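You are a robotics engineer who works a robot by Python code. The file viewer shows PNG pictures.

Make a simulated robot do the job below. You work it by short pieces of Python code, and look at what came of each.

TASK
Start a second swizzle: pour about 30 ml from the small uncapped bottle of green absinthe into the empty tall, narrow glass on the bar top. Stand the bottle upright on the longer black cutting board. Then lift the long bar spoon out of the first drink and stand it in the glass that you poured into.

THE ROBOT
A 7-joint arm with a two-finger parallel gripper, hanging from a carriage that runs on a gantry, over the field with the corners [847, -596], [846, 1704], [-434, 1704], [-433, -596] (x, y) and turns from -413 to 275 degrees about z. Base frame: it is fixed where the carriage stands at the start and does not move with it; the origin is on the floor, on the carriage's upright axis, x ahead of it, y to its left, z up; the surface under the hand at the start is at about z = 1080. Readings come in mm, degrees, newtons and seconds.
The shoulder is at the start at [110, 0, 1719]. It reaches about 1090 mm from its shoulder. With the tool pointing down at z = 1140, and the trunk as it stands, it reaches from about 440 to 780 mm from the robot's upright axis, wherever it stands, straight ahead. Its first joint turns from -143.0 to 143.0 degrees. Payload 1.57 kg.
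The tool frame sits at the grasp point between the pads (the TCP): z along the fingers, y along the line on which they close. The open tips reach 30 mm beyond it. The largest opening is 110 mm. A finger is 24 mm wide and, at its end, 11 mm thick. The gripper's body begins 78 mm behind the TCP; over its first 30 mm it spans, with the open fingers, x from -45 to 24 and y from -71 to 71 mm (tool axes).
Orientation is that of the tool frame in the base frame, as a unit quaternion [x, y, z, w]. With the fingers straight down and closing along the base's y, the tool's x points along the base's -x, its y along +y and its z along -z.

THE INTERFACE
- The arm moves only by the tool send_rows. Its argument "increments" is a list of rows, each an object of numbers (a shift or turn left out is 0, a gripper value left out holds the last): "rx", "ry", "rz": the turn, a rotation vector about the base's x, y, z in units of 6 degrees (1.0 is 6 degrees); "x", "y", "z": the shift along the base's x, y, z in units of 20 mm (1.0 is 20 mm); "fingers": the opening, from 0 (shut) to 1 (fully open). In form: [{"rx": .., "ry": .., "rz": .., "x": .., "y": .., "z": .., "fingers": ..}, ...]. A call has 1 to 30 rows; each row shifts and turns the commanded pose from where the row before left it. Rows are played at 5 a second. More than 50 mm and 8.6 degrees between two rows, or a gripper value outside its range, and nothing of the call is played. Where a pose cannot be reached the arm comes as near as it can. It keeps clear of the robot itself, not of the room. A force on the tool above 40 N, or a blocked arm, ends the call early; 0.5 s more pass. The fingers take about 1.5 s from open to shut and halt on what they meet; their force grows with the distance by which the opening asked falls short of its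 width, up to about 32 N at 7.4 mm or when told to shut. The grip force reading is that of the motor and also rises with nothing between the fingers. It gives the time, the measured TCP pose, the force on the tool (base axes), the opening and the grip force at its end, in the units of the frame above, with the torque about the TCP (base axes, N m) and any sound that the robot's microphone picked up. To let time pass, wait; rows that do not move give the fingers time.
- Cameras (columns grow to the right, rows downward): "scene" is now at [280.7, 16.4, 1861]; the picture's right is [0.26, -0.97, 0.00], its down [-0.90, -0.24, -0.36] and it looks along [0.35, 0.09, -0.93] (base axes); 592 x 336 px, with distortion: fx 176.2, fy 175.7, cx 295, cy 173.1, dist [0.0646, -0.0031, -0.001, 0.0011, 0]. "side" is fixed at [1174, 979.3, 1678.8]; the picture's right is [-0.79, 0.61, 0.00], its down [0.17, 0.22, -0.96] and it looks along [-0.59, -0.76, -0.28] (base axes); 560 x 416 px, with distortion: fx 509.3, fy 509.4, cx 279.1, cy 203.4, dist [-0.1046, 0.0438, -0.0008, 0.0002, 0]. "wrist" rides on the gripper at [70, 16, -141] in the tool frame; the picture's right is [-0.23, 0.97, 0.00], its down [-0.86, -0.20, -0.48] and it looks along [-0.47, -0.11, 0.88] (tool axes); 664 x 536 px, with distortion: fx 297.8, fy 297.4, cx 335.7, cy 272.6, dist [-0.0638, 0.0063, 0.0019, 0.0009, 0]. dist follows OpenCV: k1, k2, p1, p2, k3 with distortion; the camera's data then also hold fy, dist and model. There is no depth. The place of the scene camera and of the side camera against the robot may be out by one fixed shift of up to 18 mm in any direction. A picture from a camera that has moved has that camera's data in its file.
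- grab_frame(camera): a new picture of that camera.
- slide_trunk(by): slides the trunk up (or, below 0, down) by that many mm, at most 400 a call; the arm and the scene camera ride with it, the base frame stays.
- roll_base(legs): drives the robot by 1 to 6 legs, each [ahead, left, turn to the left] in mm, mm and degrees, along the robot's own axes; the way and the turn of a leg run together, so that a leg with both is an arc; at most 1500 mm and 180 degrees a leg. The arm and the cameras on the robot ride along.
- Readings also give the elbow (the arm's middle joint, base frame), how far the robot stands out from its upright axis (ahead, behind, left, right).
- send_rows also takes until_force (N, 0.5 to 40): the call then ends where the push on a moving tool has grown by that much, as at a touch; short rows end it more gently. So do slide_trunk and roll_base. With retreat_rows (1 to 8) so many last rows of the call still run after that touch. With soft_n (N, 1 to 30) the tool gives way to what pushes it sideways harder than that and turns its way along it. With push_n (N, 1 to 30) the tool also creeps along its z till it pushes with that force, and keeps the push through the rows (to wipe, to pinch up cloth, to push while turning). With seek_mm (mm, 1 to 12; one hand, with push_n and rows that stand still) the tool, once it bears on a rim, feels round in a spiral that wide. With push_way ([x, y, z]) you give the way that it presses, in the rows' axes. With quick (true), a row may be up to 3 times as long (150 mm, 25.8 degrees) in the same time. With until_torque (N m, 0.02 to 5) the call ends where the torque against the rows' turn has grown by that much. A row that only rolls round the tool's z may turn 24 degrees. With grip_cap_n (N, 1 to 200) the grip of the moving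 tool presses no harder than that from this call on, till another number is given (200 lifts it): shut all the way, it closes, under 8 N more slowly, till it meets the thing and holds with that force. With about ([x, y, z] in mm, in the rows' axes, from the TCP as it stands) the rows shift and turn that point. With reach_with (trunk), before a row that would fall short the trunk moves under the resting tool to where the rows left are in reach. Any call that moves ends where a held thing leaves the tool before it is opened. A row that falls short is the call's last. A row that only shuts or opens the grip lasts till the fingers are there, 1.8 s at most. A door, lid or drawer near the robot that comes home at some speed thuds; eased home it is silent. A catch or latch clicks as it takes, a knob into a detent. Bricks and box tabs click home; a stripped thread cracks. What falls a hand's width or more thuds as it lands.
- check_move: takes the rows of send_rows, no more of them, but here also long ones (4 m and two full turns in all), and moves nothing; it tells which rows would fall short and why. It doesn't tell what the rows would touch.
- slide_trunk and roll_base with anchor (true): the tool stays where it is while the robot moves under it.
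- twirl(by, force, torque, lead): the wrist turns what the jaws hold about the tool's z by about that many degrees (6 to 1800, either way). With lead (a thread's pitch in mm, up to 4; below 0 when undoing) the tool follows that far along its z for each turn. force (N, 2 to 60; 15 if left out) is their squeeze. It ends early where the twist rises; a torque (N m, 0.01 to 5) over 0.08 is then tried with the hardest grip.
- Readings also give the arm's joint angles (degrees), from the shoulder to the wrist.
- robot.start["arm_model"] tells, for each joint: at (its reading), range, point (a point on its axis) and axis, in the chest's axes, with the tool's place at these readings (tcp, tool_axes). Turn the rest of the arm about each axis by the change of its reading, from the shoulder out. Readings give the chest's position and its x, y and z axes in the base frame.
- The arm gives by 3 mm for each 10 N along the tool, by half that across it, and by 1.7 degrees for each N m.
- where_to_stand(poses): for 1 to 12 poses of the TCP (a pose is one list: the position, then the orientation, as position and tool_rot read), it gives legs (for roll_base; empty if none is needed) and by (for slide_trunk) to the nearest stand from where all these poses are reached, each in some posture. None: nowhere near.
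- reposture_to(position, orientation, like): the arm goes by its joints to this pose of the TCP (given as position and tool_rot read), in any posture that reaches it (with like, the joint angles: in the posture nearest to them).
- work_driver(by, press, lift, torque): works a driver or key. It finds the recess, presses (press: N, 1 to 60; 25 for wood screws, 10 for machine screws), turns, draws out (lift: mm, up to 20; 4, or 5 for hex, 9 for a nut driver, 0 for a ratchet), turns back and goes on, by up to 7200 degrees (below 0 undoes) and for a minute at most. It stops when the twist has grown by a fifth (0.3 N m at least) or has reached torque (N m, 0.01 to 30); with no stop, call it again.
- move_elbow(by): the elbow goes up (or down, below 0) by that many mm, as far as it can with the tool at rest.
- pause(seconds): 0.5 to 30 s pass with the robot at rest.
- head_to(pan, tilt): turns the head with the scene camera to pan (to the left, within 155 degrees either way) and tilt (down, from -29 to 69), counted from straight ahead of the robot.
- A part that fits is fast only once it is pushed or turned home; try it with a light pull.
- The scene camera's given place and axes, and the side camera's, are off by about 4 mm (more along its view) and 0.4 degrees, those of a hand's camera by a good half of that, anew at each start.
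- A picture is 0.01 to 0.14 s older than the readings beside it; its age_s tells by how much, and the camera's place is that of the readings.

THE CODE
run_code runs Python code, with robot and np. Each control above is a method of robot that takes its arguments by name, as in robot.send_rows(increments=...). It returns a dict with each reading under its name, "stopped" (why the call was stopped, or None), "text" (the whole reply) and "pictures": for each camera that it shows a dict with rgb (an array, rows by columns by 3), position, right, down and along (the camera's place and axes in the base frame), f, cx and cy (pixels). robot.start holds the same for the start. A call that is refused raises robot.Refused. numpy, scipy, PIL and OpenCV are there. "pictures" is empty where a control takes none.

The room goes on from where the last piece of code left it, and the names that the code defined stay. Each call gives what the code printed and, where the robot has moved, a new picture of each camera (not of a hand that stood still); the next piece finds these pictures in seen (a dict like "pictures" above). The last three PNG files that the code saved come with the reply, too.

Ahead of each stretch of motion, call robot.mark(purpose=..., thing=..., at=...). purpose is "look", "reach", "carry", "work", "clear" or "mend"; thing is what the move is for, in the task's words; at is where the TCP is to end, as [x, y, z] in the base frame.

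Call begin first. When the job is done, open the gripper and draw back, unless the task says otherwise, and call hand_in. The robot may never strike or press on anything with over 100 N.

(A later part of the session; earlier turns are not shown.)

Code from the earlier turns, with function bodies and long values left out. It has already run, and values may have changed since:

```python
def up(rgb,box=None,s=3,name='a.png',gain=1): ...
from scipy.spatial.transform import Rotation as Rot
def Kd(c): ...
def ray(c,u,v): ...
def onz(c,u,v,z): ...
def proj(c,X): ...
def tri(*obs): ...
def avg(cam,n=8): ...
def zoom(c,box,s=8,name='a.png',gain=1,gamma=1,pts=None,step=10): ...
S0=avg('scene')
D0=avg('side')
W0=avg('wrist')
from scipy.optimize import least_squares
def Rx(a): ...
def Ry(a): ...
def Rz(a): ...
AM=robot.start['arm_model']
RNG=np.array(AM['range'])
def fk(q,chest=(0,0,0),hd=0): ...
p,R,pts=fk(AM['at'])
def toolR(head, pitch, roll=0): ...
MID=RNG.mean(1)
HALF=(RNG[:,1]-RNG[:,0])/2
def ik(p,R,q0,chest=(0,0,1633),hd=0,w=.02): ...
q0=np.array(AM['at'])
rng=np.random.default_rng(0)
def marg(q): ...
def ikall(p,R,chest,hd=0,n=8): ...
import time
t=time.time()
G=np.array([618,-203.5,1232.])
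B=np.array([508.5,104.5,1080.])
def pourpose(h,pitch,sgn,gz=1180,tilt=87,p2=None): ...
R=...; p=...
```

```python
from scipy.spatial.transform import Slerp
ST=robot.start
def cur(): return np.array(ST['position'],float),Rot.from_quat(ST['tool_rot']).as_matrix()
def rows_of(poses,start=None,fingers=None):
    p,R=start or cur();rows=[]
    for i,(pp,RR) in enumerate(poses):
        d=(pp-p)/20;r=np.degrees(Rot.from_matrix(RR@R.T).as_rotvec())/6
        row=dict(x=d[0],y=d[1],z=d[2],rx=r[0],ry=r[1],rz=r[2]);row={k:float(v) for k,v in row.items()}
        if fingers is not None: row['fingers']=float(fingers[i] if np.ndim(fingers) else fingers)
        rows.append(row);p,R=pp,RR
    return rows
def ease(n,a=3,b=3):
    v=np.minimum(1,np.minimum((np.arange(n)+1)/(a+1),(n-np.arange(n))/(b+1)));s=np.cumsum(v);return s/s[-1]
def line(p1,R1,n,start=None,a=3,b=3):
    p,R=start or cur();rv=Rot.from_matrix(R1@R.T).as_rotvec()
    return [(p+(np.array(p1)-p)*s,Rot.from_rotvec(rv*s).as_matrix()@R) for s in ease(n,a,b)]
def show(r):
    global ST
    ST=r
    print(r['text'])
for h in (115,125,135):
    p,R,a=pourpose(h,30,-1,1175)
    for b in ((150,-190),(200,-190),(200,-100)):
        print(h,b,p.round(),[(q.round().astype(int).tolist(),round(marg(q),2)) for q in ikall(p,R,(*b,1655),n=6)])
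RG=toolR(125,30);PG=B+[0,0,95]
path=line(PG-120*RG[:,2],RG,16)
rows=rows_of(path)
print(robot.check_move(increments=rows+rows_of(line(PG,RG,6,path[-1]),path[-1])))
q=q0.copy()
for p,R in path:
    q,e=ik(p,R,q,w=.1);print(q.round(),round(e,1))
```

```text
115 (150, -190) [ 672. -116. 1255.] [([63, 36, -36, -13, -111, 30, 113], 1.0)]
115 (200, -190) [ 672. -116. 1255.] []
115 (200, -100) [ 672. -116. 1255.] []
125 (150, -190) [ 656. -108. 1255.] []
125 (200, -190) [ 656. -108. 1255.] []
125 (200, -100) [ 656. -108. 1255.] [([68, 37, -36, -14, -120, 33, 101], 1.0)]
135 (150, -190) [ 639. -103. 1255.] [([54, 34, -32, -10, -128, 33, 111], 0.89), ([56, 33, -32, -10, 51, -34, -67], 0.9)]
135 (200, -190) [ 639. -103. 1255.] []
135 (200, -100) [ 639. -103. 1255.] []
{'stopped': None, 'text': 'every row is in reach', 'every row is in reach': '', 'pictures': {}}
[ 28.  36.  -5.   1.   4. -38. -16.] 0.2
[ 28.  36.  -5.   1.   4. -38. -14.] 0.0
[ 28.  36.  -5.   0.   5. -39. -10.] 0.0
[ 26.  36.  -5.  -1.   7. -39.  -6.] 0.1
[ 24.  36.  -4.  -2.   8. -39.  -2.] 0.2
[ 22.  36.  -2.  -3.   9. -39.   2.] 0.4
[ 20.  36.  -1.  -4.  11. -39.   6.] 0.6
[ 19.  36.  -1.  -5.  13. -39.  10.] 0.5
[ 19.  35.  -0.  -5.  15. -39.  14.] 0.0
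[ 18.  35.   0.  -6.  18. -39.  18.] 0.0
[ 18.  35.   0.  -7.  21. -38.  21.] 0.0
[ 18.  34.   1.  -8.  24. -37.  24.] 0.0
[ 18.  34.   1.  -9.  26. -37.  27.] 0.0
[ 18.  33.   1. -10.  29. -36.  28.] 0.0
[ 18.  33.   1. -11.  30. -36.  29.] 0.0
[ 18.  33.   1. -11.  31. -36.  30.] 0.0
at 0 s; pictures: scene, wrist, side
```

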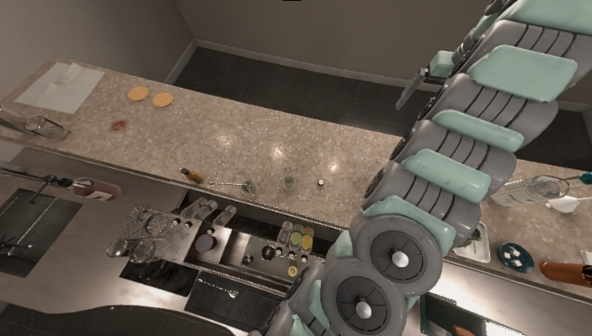

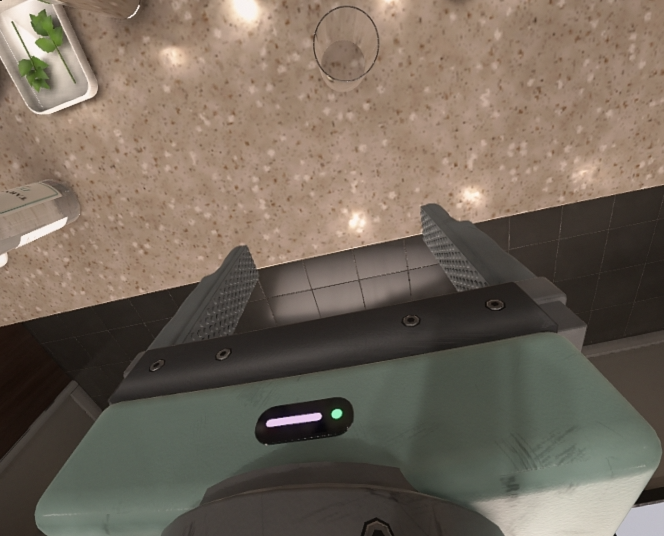

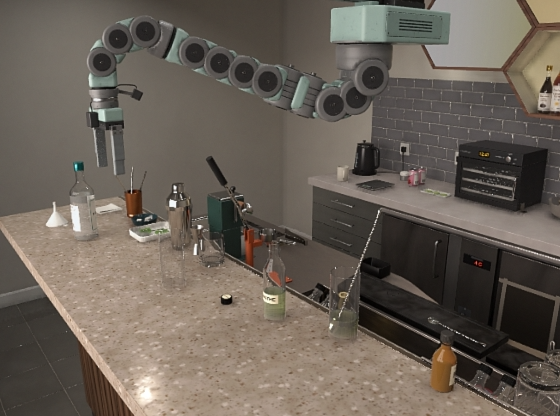

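```python
p,R,a=pourpose(125,30,-1,1175)
qs=np.array([30,33,-5,-10,30,-35,-70.])
for by in (-300,-200,-100,0):
  for bx in (0,40,80,120,160,200):
    q,e=ik(p,R,qs,(bx,by,1650),w=0.0)
    print(bx,by,q.round(),round(e,1),round(marg(q),2))
print('board')
for h in (125,150,170):
 for b in ((-420,-200),(-420,0),(-300,-200),(-200,-200),(-200,-400)):
    q,e=ik(np.array([-10,50,1035.]),toolR(h,30),np.array([30,33,-5,-10,30,-35,30.]),(*b,1650),w=0.0)
    q2,e2=ik(np.array([-10,50,1200.]),toolR(h,30),np.array([30,33,-5,-10,30,-35,30.]),(*b,1650),w=0.0)
    print(h,b,q.round(),round(e,1),q2.round(),round(e2,1))
```

```text
0 -300 [  1.  26.   3.   0.  49. -39. -48.] 14.9 0.99
40 -300 [ 19.  29. -10.  -5.  47. -35. -53.] 0.0 0.89
80 -300 [ 40.  29. -24.  -6.  50. -33. -49.] 0.0 0.84
120 -300 [ 51.  31. -33.  -8.  57. -31. -52.] 0.1 0.91
160 -300 [ 46.  37. -36. -14.  77. -29. -69.] 5.1 1.0
200 -300 [ 44.  37. -36. -16.  78. -30. -75.] 27.3 1.0
0 -200 [ 13.  28.   0.  -2.  42. -39. -56.] 23.2 1.0
40 -200 [ 18.  29.  -3.  -4.  41. -38. -60.] 0.1 0.97
80 -200 [ 42.  30. -20.  -7.  46. -35. -57.] 0.0 0.89
120 -200 [ 57.  31. -30.  -8.  51. -33. -58.] 0.0 0.85
160 -200 [ 59.  36. -36. -13.  66. -31. -70.] 0.2 1.0
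200 -200 [ 56.  37. -36. -15.  69. -31. -77.] 20.4 1.0
0 -100 [ 22.  29.  -1.  -3.  37. -39. -64.] 43.3 1.0
40 -100 [ 24.  30.  -2.  -5.  35. -39. -67.] 18.9 1.0
80 -100 [ 31.  31.  -7.  -7.  35. -38. -69.] 0.1 0.97
120 -100 [ 54.  31. -22.  -8.  42. -36. -66.] 0.0 0.92
160 -100 [ 67.  33. -31.  -9.  49. -35. -68.] 0.1 0.89
200 -100 [ 69.  37. -36. -13.  60. -33. -79.] 2.6 1.0
0 0 [ 29.  30.  -1.  -4.  31. -39. -70.] 72.2 1.0
40 0 [ 31.  31.  -2.  -5.  29. -39. -73.] 49.3 1.0
80 0 [ 33.  31.  -2.  -7.  28. -39. -77.] 26.9 1.0
120 0 [ 35.  32.  -3.  -8.  26. -39. -80.] 5.1 1.0
160 0 [ 56.  33. -17.  -9.  33. -37. -78.] 0.0 0.96
200 0 [ 72.  33. -28. -10.  40. -36. -77.] 0.0 0.94
board
125 (-420, -200) [ 47.  20. -26. -10.  31. -23.  43.] 0.0 [ 37.  34. -36. -17.  80. -26.  27.] 30.1
125 (-420, 0) [ 61.  22. -22.  -9.  19. -28.  32.] 0.0 [ 61.  36. -36. -17.  63. -29.  19.] 13.9
125 (-300, -200) [ 67.  20. -36. -17.  32. -16.  36.] 1.5 [ 42.  29. -36. -17.  69. -25.  26.] 96.0
125 (-200, -200) [ 83.  13. -30. -17.  -8. -18.  51.] 52.5 [ 65.  20. -36. -17.  38. -22.  33.] 140.4
125 (-200, -400) [ 57.  11. -35. -16.   3.  -9.  65.] 0.1 [  6.  30. -36. -17. 100. -20.  28.] 98.8
150 (-420, -200) [ -2.  22.  -5.  -6.  33. -31.  30.] 0.0 [ 32.  32. -33. -12.  54. -30.  36.] 0.1
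150 (-420, 0) [ 17.  23.  -4.  -8.  17. -32.  15.] 0.0 [ 51.  34. -32. -14.  43. -32.  21.] 0.1
150 (-300, -200) [ 39.  21. -29. -12.  24. -23.  37.] 0.0 [ 26.  34. -36. -17.  68. -28.  23.] 46.8
150 (-200, -200) [ 53.  20. -36. -17.  22. -18.  37.] 3.5 [ 27.  29. -36. -17.  61. -26.  24.] 98.1
150 (-200, -400) [  7.  19. -27. -10.  40. -19.  46.] 0.0 [ -4.  34. -36. -17.  92. -24.  31.] 34.7
170 (-420, -200) [-21.  19.   2.   1.  28. -38.  28.] 17.7 [ 12.  30. -21.  -9.  36. -34.  33.] 0.0
170 (-420, 0) [  1.  21.  -0.  -3.   9. -37.   8.] 0.1 [ 37.  32. -28. -12.  28. -35.  17.] 0.0
170 (-300, -200) [ 15.  22. -21.  -9.  20. -28.  32.] 0.0 [ 16.  36. -36. -17.  64. -29.  19.] 11.4
170 (-200, -200) [ 28.  21. -31. -14.  22. -22.  34.] 0.1 [ 13.  32. -36. -17.  61. -28.  21.] 63.5
170 (-200, -400) [-27.  21. -12.  -5.  40. -27.  42.] 0.0 [ -4.  33. -34. -13.  70. -26.  41.] 0.1
at 0 s; pictures: none, as the robot has not moved
```

```python
robot.mark(purpose="reach",thing="small uncapped bottle of green absinthe",at=PG.tolist())
r=robot.send_rows(increments=rows);show(r)
W1=avg('wrist');D1=avg('side');S1=avg('scene')
up(W1['rgb'],s=2,name='a.png')
```

```text
time: 3.6
position: [567.5, 20.2, 1235.7]
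tool_rot: [0.402, 0.766, 0.232, -0.445]
ft_force: [-1.1, 0.4, 0.1]
ft_torque: [0.0, -0.02, -0.03]
finger_gap: 109.9
gripper_force: 0.1
joint angles: [9.9, 32.6, 7.1, -10.3, 27.2, -36.5, 28.3]
elbow: [558.1, -148.3, 1539.3]
joints allow a turn about the tool's z of: [140.0, -220.0]
trunk travel left (down, up): [-572.0, 23.0]
robot x, y, heading: [-1.9, -1.9, -0.0]
stands out: [755.0, 140.0, 110.0, 256.0]
chest position: [-0.7, 1.0, 1633.3]
chest axes: [[1.0, 0.0, 0.0], [0.0, 1.0, 0.0], [0.0, 0.0, 1.0]]
head pan, tilt: [15.1, 68.8]
at 4 s; pictures: scene, wrist, side, a.png
```

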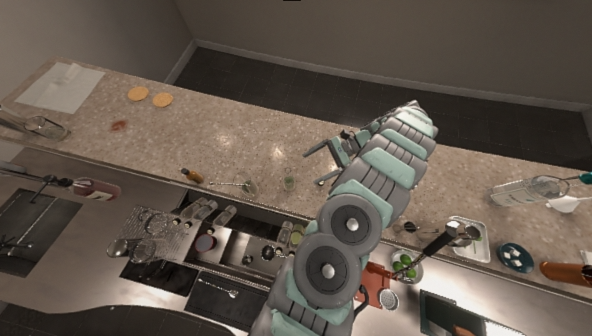

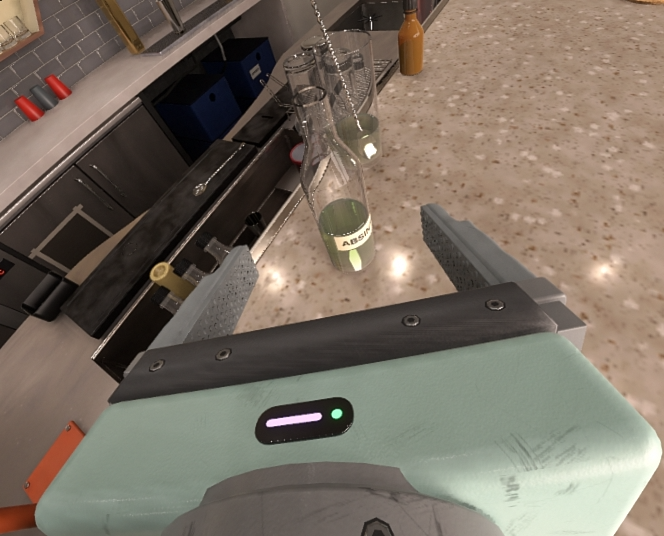

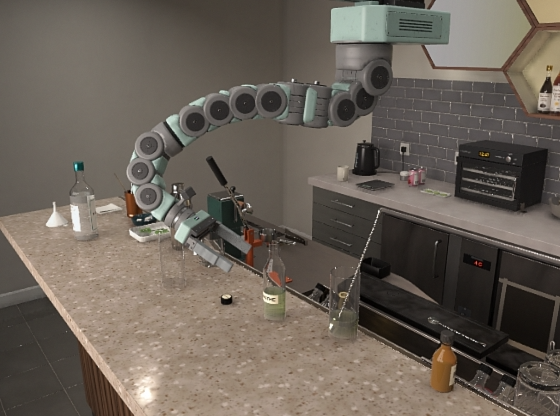

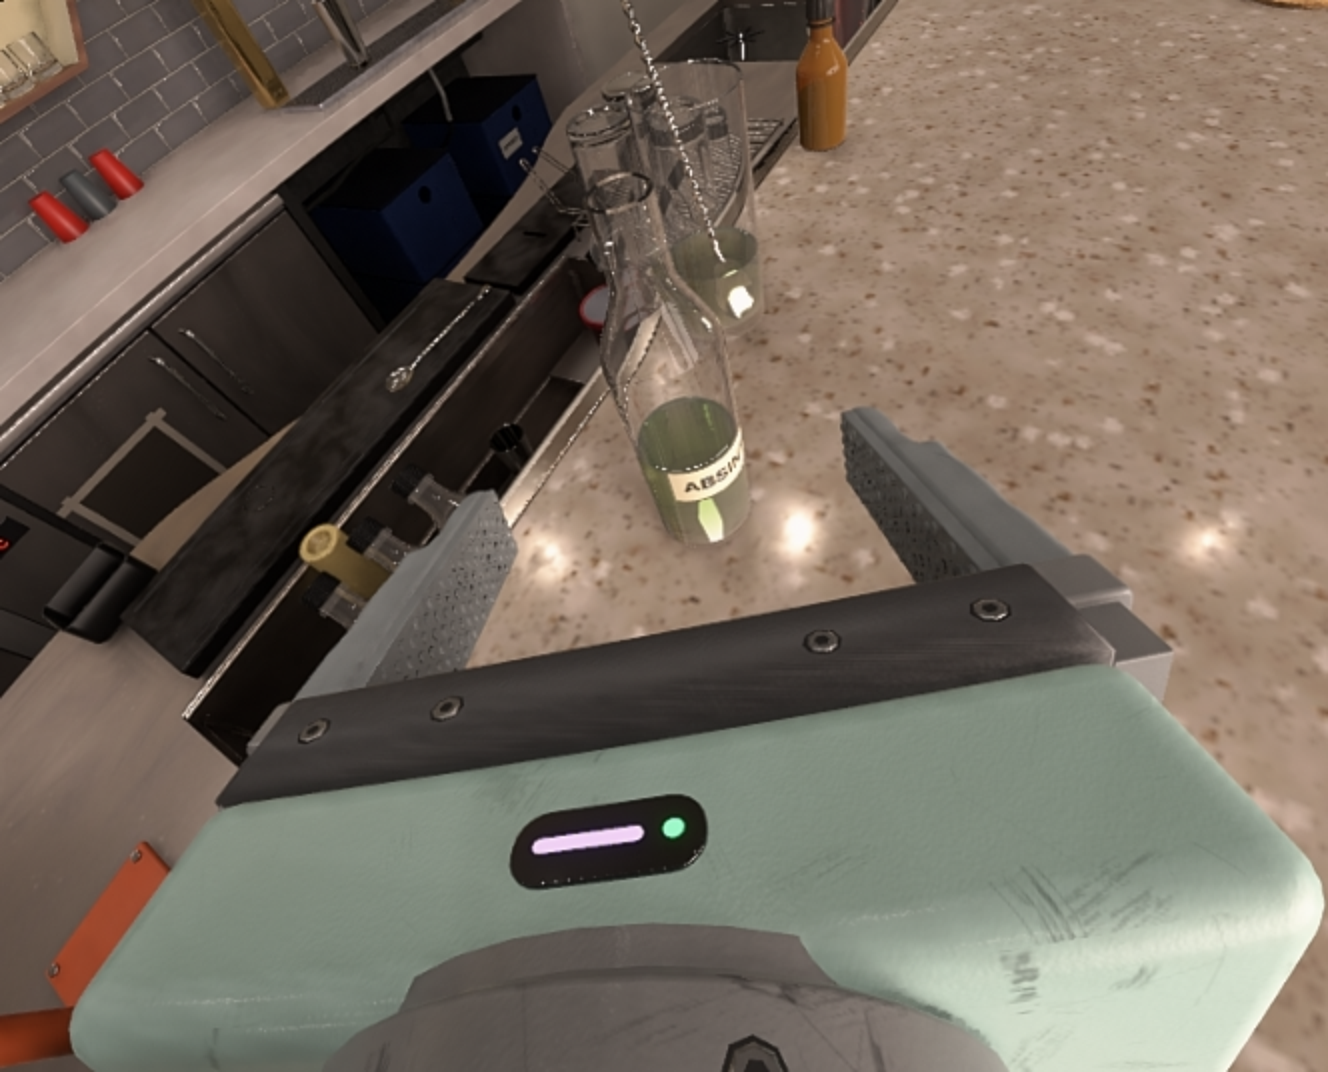

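```python
def circ(c,r,axis=(0,0,1),n=36):
    a=np.array(axis,float);a/=np.linalg.norm(a);u=np.cross(a,[0.3,0.7,0.1]);u/=np.linalg.norm(u);v=np.cross(a,u)
    t=np.linspace(0,2*np.pi,n,endpoint=False);return np.array(c)+r*(np.outer(np.cos(t),u)+np.outer(np.sin(t),v))
print(tri((W1,309.8,95.8),(D0,273.5,242)),tri((W1,309.8,95.8),(S0,287.5,170)))
zoom(W1,(280,75,390,185),9,'a.png')
zoom(W1,(295,175,395,280),9,'b.png')
pp=np.vstack([proj(W1,circ(B+[0,0,z],r)) for z,r in ((0,26.5),(70,25),(125,26.5),(190,12))])
zoom(W1,(270,75,400,280),5,'c.png',pts=pp)
```

```text
(array([ 511.6,  106. , 1272.9]), [1.2, 1.2]) (array([ 507.9,  106.9, 1271.8]), [2.0, 2.0])
at 4 s; pictures: a.png, b.png, c.png
```

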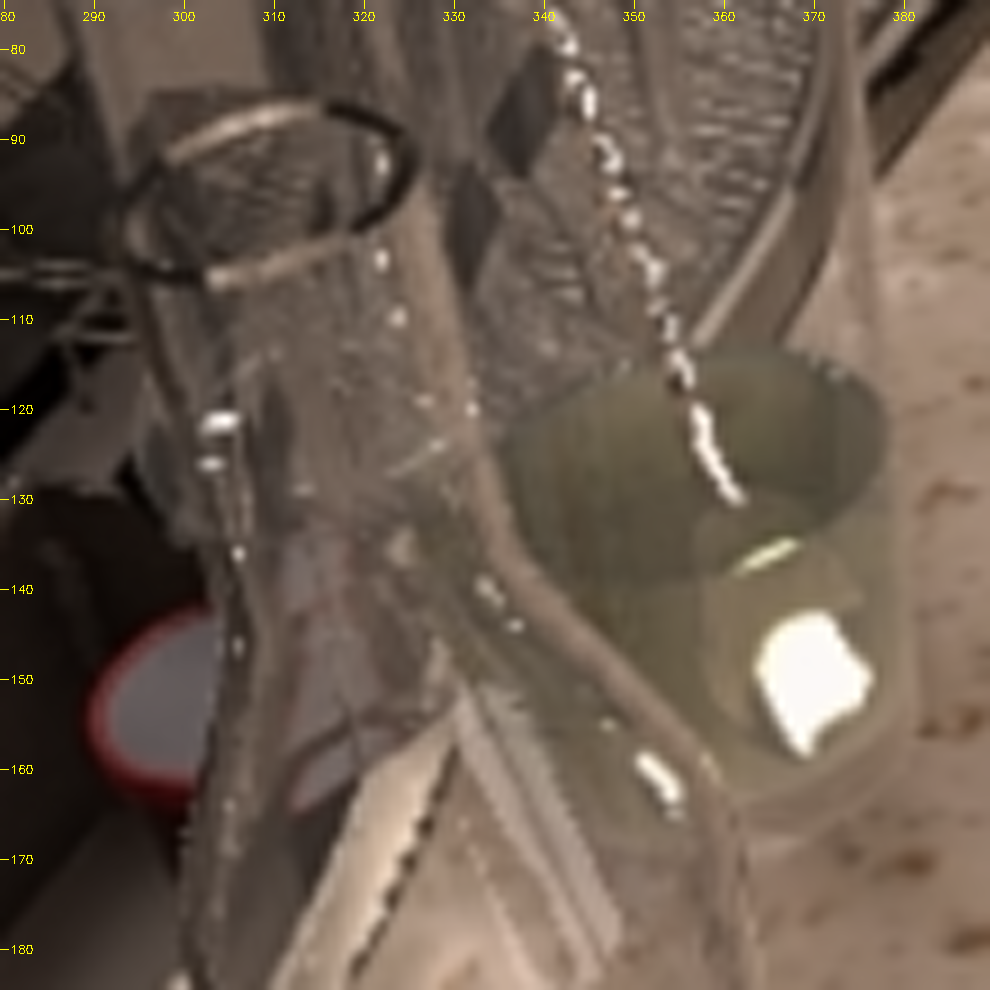

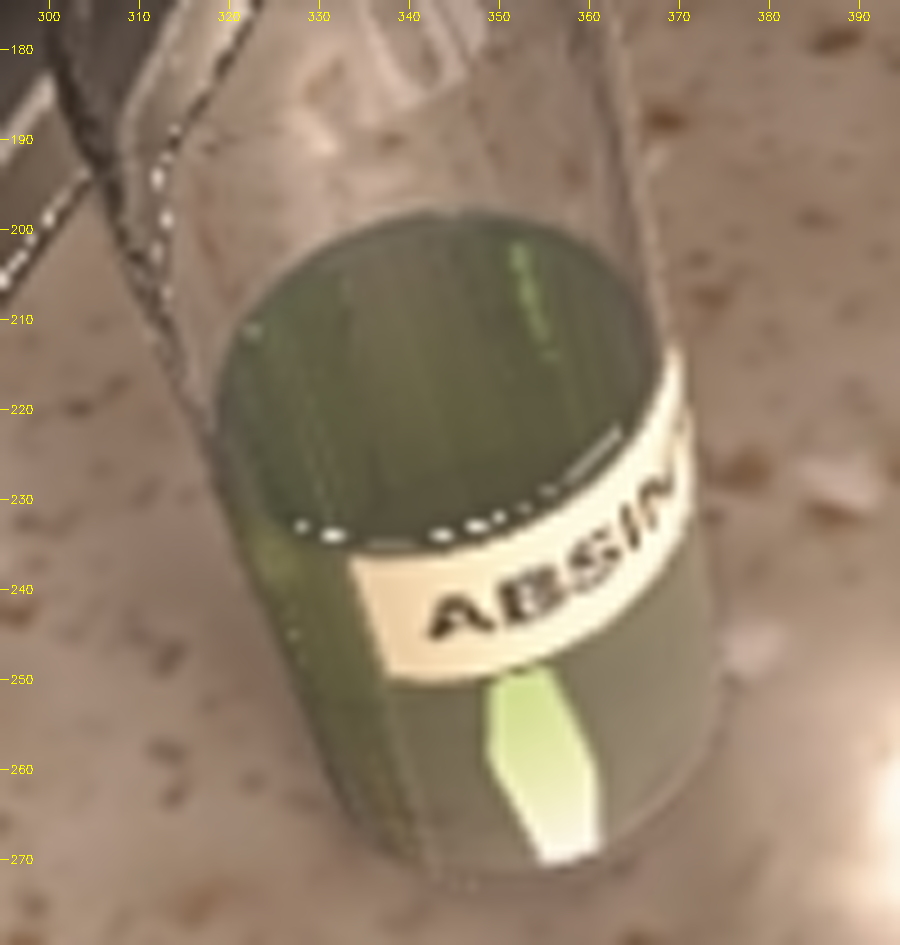

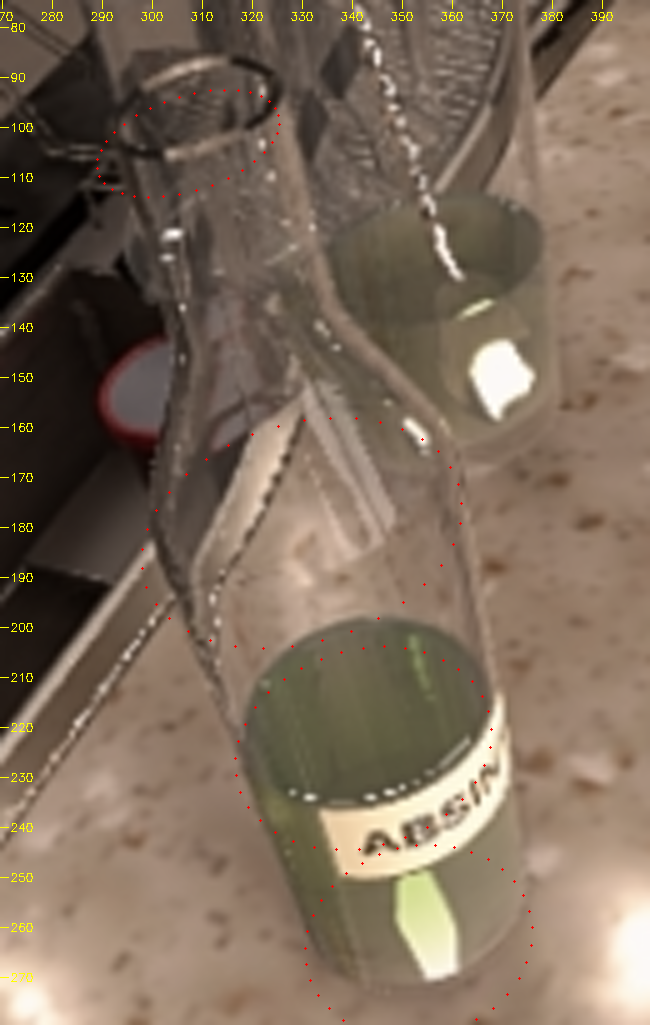

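```python
p1,R1=cur()
tips=np.array([[sx*12,sy*y,30] for sx in(1,-1) for sy in(1,-1) for y in(55,66)])
zoom(D1,(160,195,260,295),9,'a.png',pts=proj(D1,p1+tips@R1.T))
zoom(S1,(295,120,375,200),10,'b.png',pts=proj(S1,p1+tips@R1.T))
zoom(W1,(20,100,300,360),4,'c.png',gamma=.7,step=20,pts=proj(W1,p1+tips@R1.T))
```

```text
at 4 s; pictures: a.png, b.png, c.png
```

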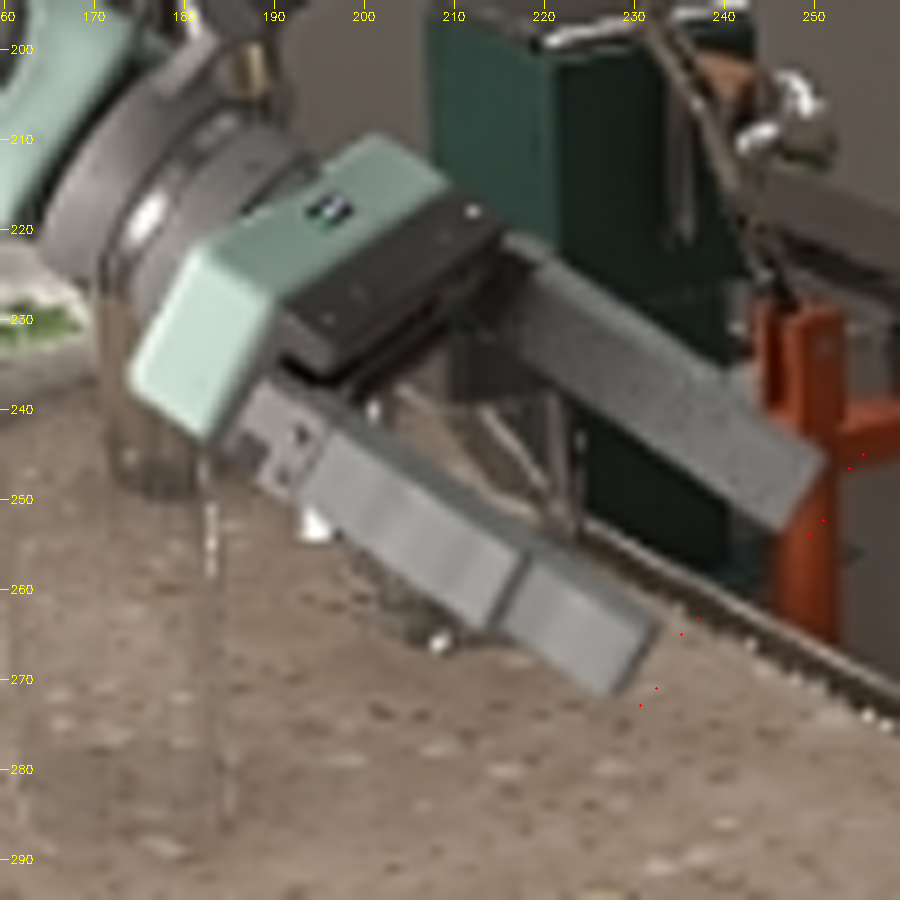

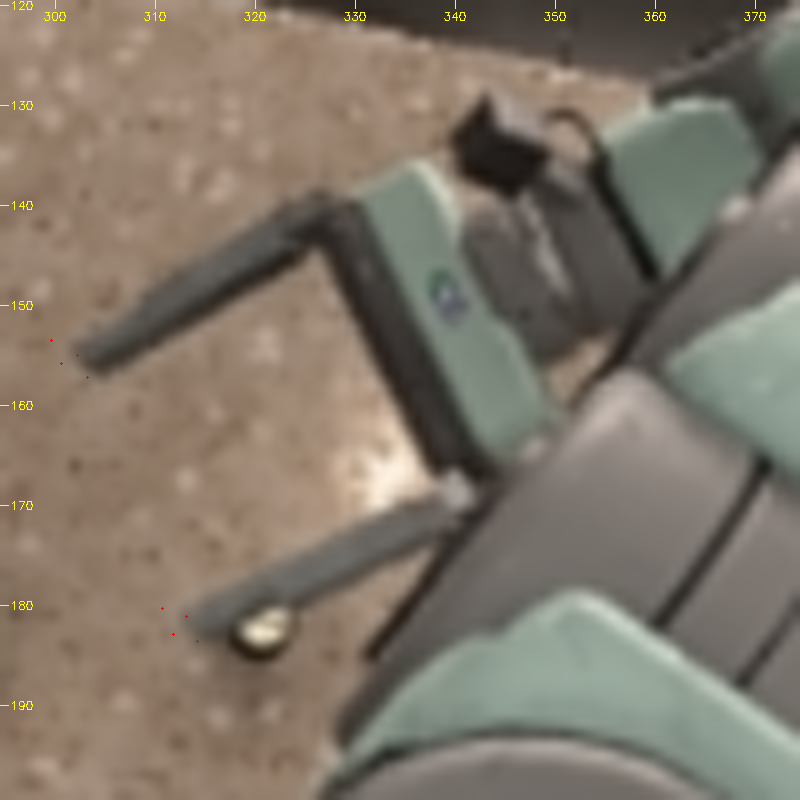

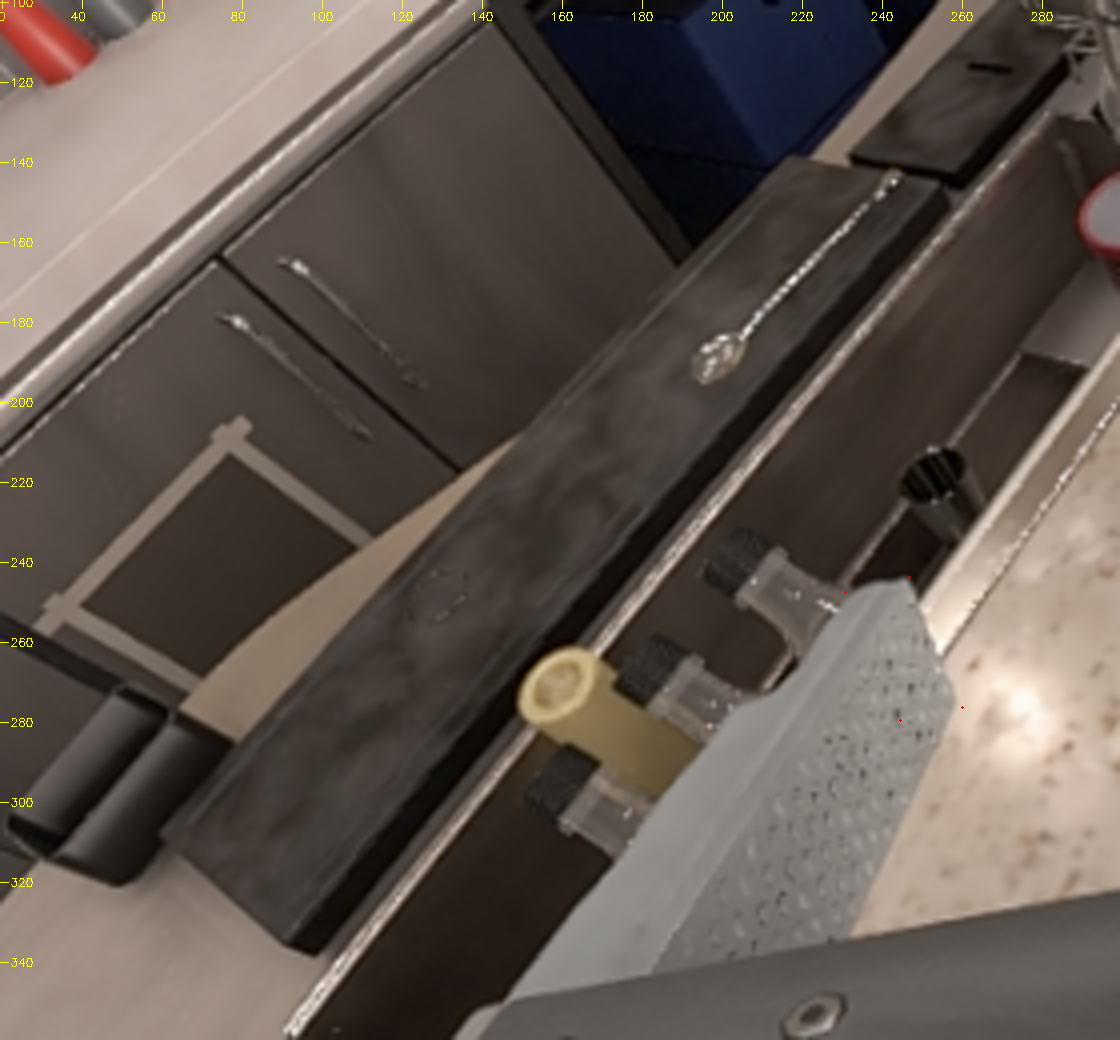

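```python
p0=np.array(robot.start['position']);R0=Rot.from_quat(robot.start['tool_rot']).as_matrix()
zoom(D0,(75,100,150,185),10,'a.png',pts=proj(D0,p0+tips@R0.T))
zoom(W1,(300,0,440,110),8,'b.png',gamma=.8)
zoom(W1,(220,190,460,290),5,'c.png',pts=proj(W1,p1+tips@R1.T))
```

```text
at 4 s; pictures: a.png, b.png, c.png
```

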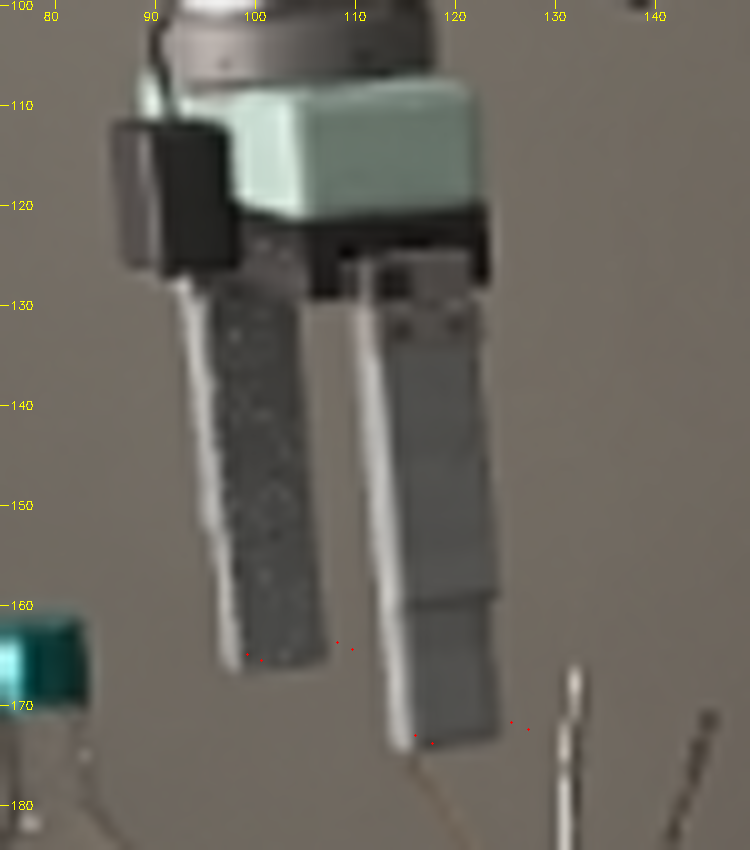

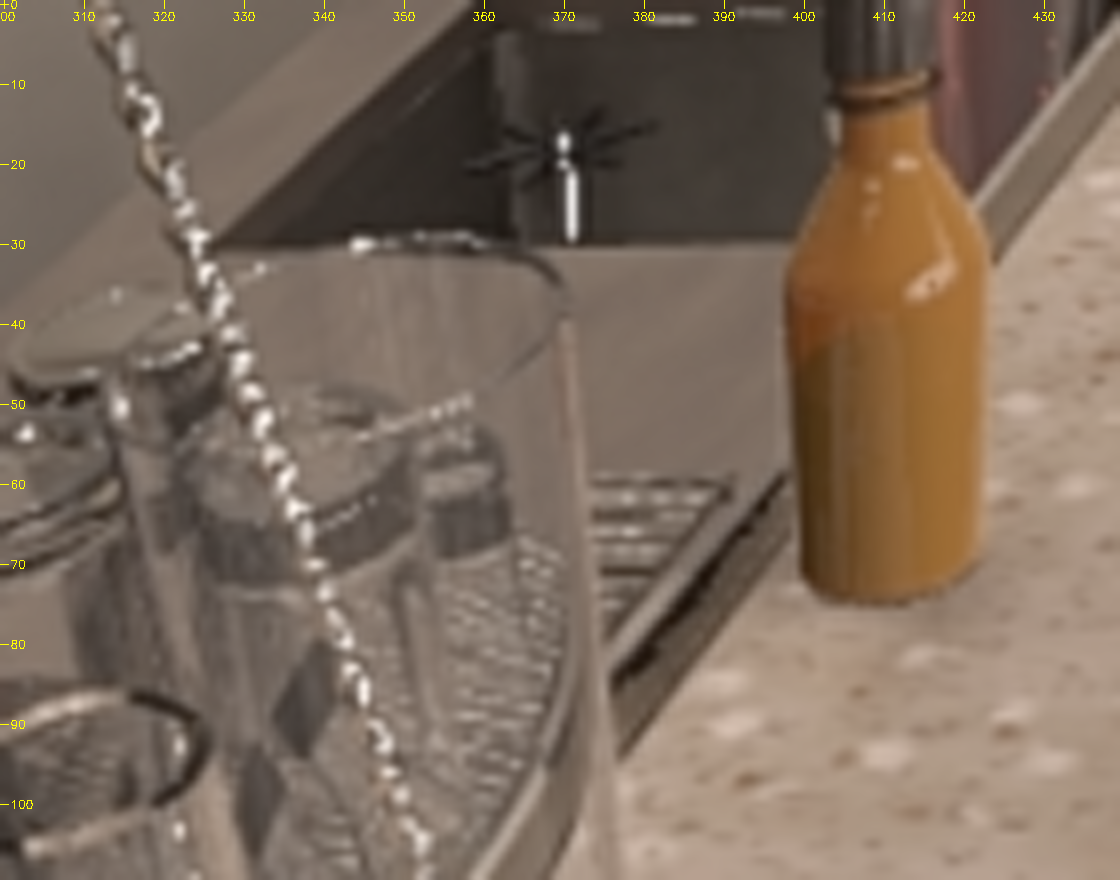

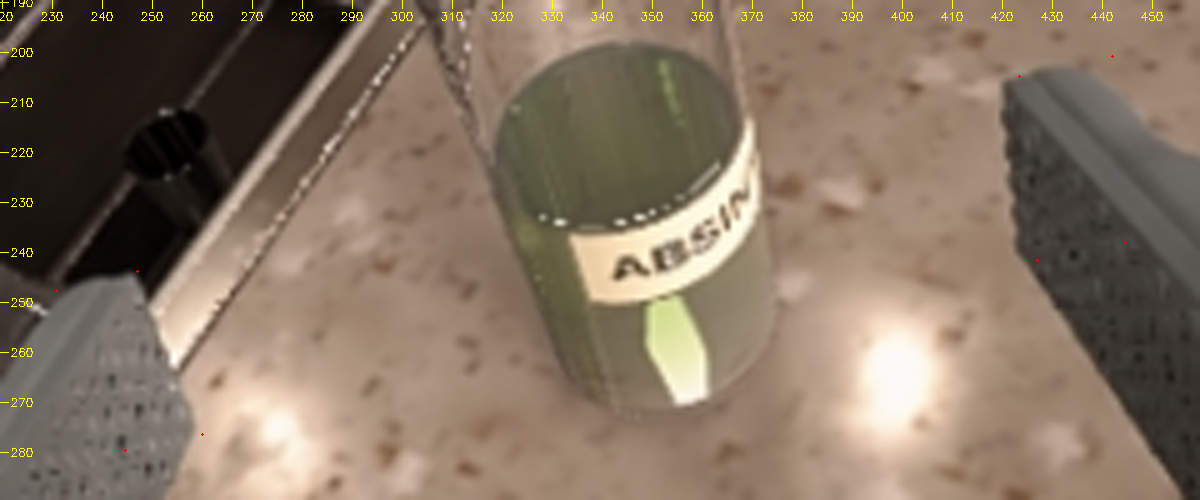

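```python
def adj(c,dp,dr,sh=(0,0,0)):
    A=np.stack([c['right'],c['down'],c['along']],1)
    A2=A@Rot.from_rotvec(np.radians(dr)).as_matrix()
    o=dict(c);o['position']=c['position']+A@dp+np.array(sh);o['right'],o['down'],o['along']=A2.T;return o
def cal(c,x=None):
    x=CAL if x is None else x
    if abs(c['f']-509.3)<1: return adj(c,x[3:6],x[6:9],x[0:3])
    if abs(c['f']-176.2)<1: return adj(c,x[9:12],x[12:15],x[0:3])
    return adj(c,x[15:18],x[18:21])
known=[(D1,p1,R1,(12,66,29),(231.3,264.8)),(D1,p1,R1,(-12,66,29),(227,272.3)),(D1,p1,R1,(12,-55,29),(251.3,245.7)),(D1,p1,R1,(-12,-55,29),(246.5,253.5)),
(D0,p0,R0,(-12,66,29),(115.6,174.4)),(D0,p0,R0,(12,66,29),(124.3,173.2)),(D0,p0,R0,(-12,-55,29),(98.5,166.3)),(D0,p0,R0,(12,-55,29),(107.2,165.2)),
(S1,p1,R1,(0,60,29),(303.3,155.8)),(S1,p1,R1,(0,-60,29),(314,182.3)),
(W1,p1,R1,(12,-55,30),(246.5,244.3)),(W1,p1,R1,(-12,-55,30),(258.5,275)),(W1,p1,R1,(12,55,30),(420.3,206)),(W1,p1,R1,(-12,55,30),(423.5,240.5))]
feat=dict(cap=[(D0,226,296),(S0,320.7,181.7)],mouth=[(D0,273.5,242),(S0,287.5,170),(W1,309.8,95.8)],spoontop=[(D0,378.5,210.5),(S0,210.5,182.7)],
drim=[(D0,344.7,272),(S0,241.5,180),(W1,342,42.5)],grim=[(D0,170.5,231),(W0,345.7,45),(S0,373,168)],
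c1=[(D0,480,354),(S0,200.5,270.5),(W1,254.5,144.5)],c2=[(D0,508.5,335),(S0,184,309.5),(W1,217,138)],c3=[(D0,337,285),(W1,91,336)],
yellow=[(D0,343,294.5),(S0,292,270.5),(W1,159.5,271)],bowl=[(D0,432.5,320),(S0,233,293),(W1,199,189)],
liq=[(D0,274,290),(W1,343.3,216.3)],dliq=[(D0,343.3,315),(W1,356.5,126)],orange=[(D0,441.5,387),(W1,411,69.5)])
names=list(feat)
sig=np.r_[[9]*3,[2,2,4],[.25]*3,[2,2,4],[.25]*3,[1.2,1.2,2],[.15]*3]
def res(x):
    o=[x[:21]/sig]
    for c,p,R,t,uv in known: o.append((proj(cal(c,x),p+R@np.array(t,float))[0]-uv)/(1.5 if c is W1 else .7))
    for i,n in enumerate(names):
        for c,u,v in feat[n]: o.append((proj(cal(c,x),x[21+3*i:24+3*i])[0]-(u,v))/.7)
    return np.concatenate(o)
x0=np.r_[np.zeros(21),np.concatenate([tri(*feat[n])[0] for n in names])]
s=least_squares(res,x0,loss='soft_l1');CAL=s.x[:21];print(CAL,np.abs(s.fun).max(),s.cost)
F={n:s.x[21+3*i:24+3*i] for i,n in enumerate(names)}
for n in names: print(n,F[n])
```

```text
[-0.69  6.86  5.25  1.21  0.94 -0.89 -0.1   0.08  0.12  0.9  -0.68 -5.35 -0.09 -0.01  0.15 -0.12  0.03 -2.78 -0.06  0.42 -0.02] 3.107101787063097 17.007290423843155
cap [ 557.2   -24.91 1096.75]
mouth [ 507.88  111.9  1271.78]
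spoontop [ 373.37  305.26 1369.36]
drim [ 439.22  275.73 1234.16]
grim [ 617.92 -201.68 1234.7 ]
c1 [ 54.93 409.08 941.51]
c2 [-87.79 410.25 942.26]
c3 [  27.62 -157.75  923.93]
yellow [ 165.16    7.54 1000.87]
bowl [ 15.31 228.44 948.36]
liq [ 508.28  112.92 1151.24]
dliq [ 440.09  277.13 1131.36]
orange [ 424.4   533.   1079.66]
at 4 s; pictures: none, as the robot has not moved
```

```python
B=np.array([508,112.3,1080.])
cW1=cal(W1)
def rad_at(c,u,v,axis_p,axis=np.array([0,0,1.])):
    o,r=ray(c,u,v);n=np.cross(r,axis);n/=np.linalg.norm(n)
    d=(o-axis_p)@n
    t=np.linalg.lstsq(np.stack([r,-axis],1),axis_p-o,rcond=None)[0]
    return round(d,1),round(t[1],1)
for uv in [(292.5,100),(326.5,91),(336,132),(303,140),(361,165),(299.5,178),(318,226),(369,210),(330,258),(374.5,248),(318.5,222),(367.8,212)]:
    print(uv,rad_at(cW1,*uv,B))
pp=np.vstack([proj(cW1,circ(B+[0,0,z],r)) for z,r in ((0,26),(71.3,24.3),(125,26),(192,11.5))])
zoom(W1,(270,75,400,280),5,'c.png',pts=pp)
r=robot.pause(seconds=3);print(r['text'])
```

```text
(292.5, 100) (np.float64(-11.9), np.float64(192.6))
(326.5, 91) (np.float64(10.9), np.float64(191.8))
(336, 132) (np.float64(11.2), np.float64(161.3))
(303, 140) (np.float64(-13.5), np.float64(162.8))
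(361, 165) (np.float64(25.2), np.float64(128.2))
(299.5, 178) (np.float64(-25.8), np.float64(132.8))
(318, 226) (np.float64(-25.8), np.float64(71.3))
(369, 210) (np.float64(26.1), np.float64(74.2))
(330, 258) (np.float64(-26.2), np.float64(14.2))
(374.5, 248) (np.float64(25.9), np.float64(10.5))
(318.5, 222) (np.float64(-24.0), np.float64(76.1))
(367.8, 212) (np.float64(24.7), np.float64(71.5))
time: 6.6
position: [568.5, 20.9, 1233.5]
tool_rot: [0.402, 0.767, 0.232, -0.444]
ft_force: [0.3, -0.1, 0.5]
mean force: [0.06, 0.05, -0.03]
ft_torque: [0.0, 0.01, 0.02]
finger_gap: 109.9
gripper_force: 0.1
joint angles: [9.9, 32.5, 7.1, -10.2, 27.3, -36.5, 28.3]
elbow: [559.5, -145.6, 1532.0]
trunk travel left (down, up): [-572.0, 23.0]
robot x, y, heading: [-1.9, -1.9, -0.0]
stands out: [756.0, 140.0, 110.0, 255.0]
chest position: [-0.7, 1.0, 1633.3]
chest axes: [[1.0, 0.0, 0.0], [0.0, 1.0, 0.0], [0.0, 0.0, 1.0]]
head pan, tilt: [15.1, 68.8]
at 7 s; pictures: scene, wrist, side, c.png
```

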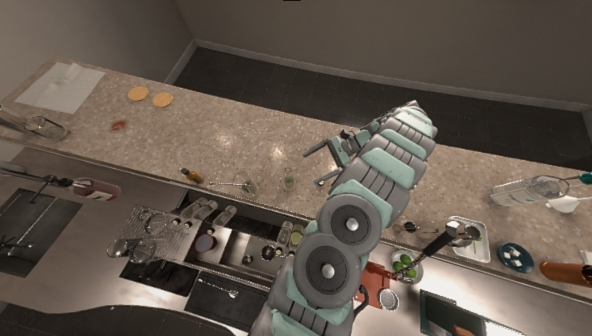

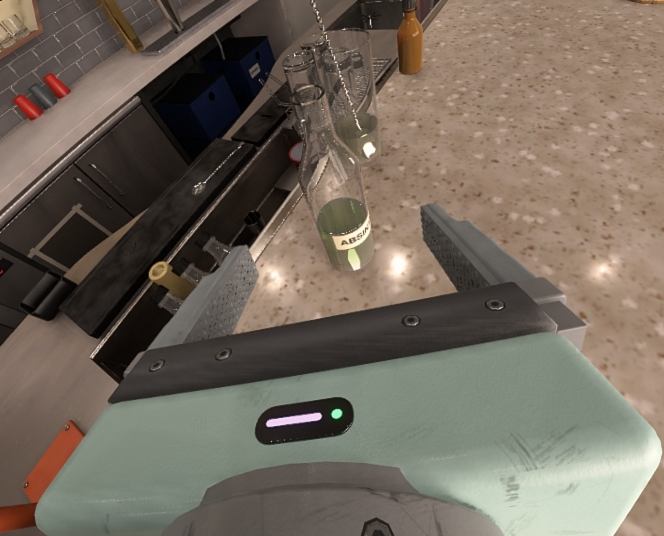

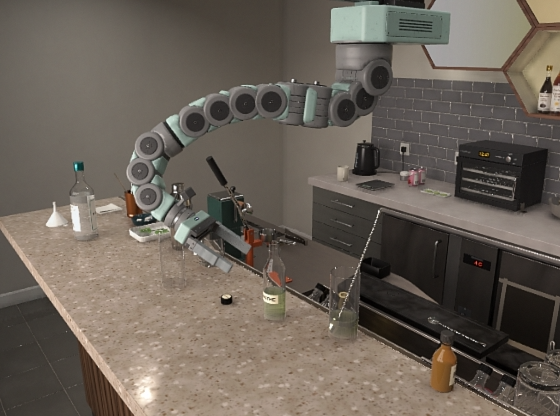

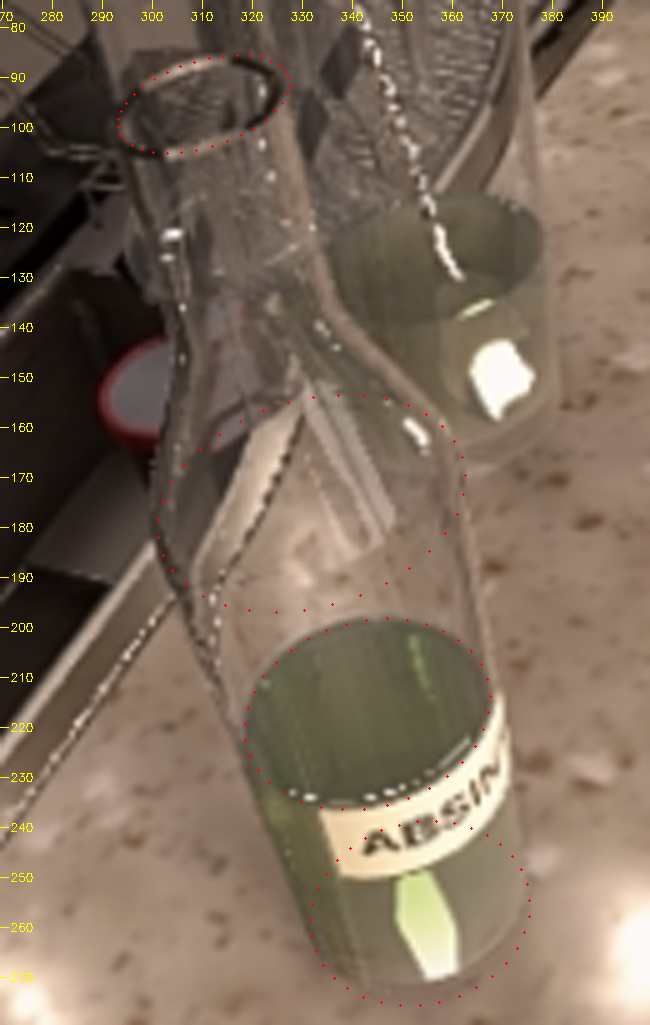

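```python
ST=r
CMD=path[-1]
def go(poses,fingers=None,extra=(),quiet=False,**kw):
    global CMD,ST
    rows=rows_of(poses,CMD,fingers)+list(extra)
    r=robot.send_rows(increments=rows,**kw);ST=r
    if r['stopped']: CMD=cur()
    else: CMD=poses[-1]
    if not quiet:
        print(r['text']);print('err',cur()[0]-CMD[0],np.degrees(Rot.from_matrix(cur()[1]@CMD[1].T).as_rotvec()))
    return r
PG=B+[0,0,96]
robot.mark(purpose="reach",thing="small uncapped bottle of green absinthe",at=PG.tolist())
r=go(line(PG,RG,8,CMD,2,3),fingers=np.linspace(.96,.68,8),extra=[dict(fingers=0.0),dict(fingers=0.0)])
W2=avg('wrist');up(W2['rgb'],s=2,name='a.png')
```

```text
time: 9.9
position: [508.5, 112.2, 1174.8]
tool_rot: [0.401, 0.766, 0.232, -0.445]
ft_force: [-0.9, -0.6, -0.6]
mean force: [-0.45, -0.35, 0.52]
ft_torque: [0.01, 0.03, 0.01]
finger_gap: 52.4
gripper_force: 32.4
joint angles: [-7.0, 33.4, 15.8, -16.2, 23.6, -29.5, 20.9]
elbow: [553.8, -83.0, 1509.6]
joints allow a turn about the tool's z of: [150.0, -190.0]
trunk travel left (down, up): [-572.0, 23.0]
robot x, y, heading: [-1.9, -1.9, -0.0]
stands out: [702.0, 140.0, 160.0, 173.0]
chest position: [1.0, -0.2, 1633.4]
chest axes: [[1.0, 0.0, -0.0001], [0.0, 1.0, -0.0001], [0.0001, 0.0001, 1.0]]
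head pan, tilt: [15.1, 68.8]
err [ 0.5 -0.1 -1.2] [ 0.17  0.22 -0.22]
at 10 s; pictures: scene, wrist, side, a.png
```

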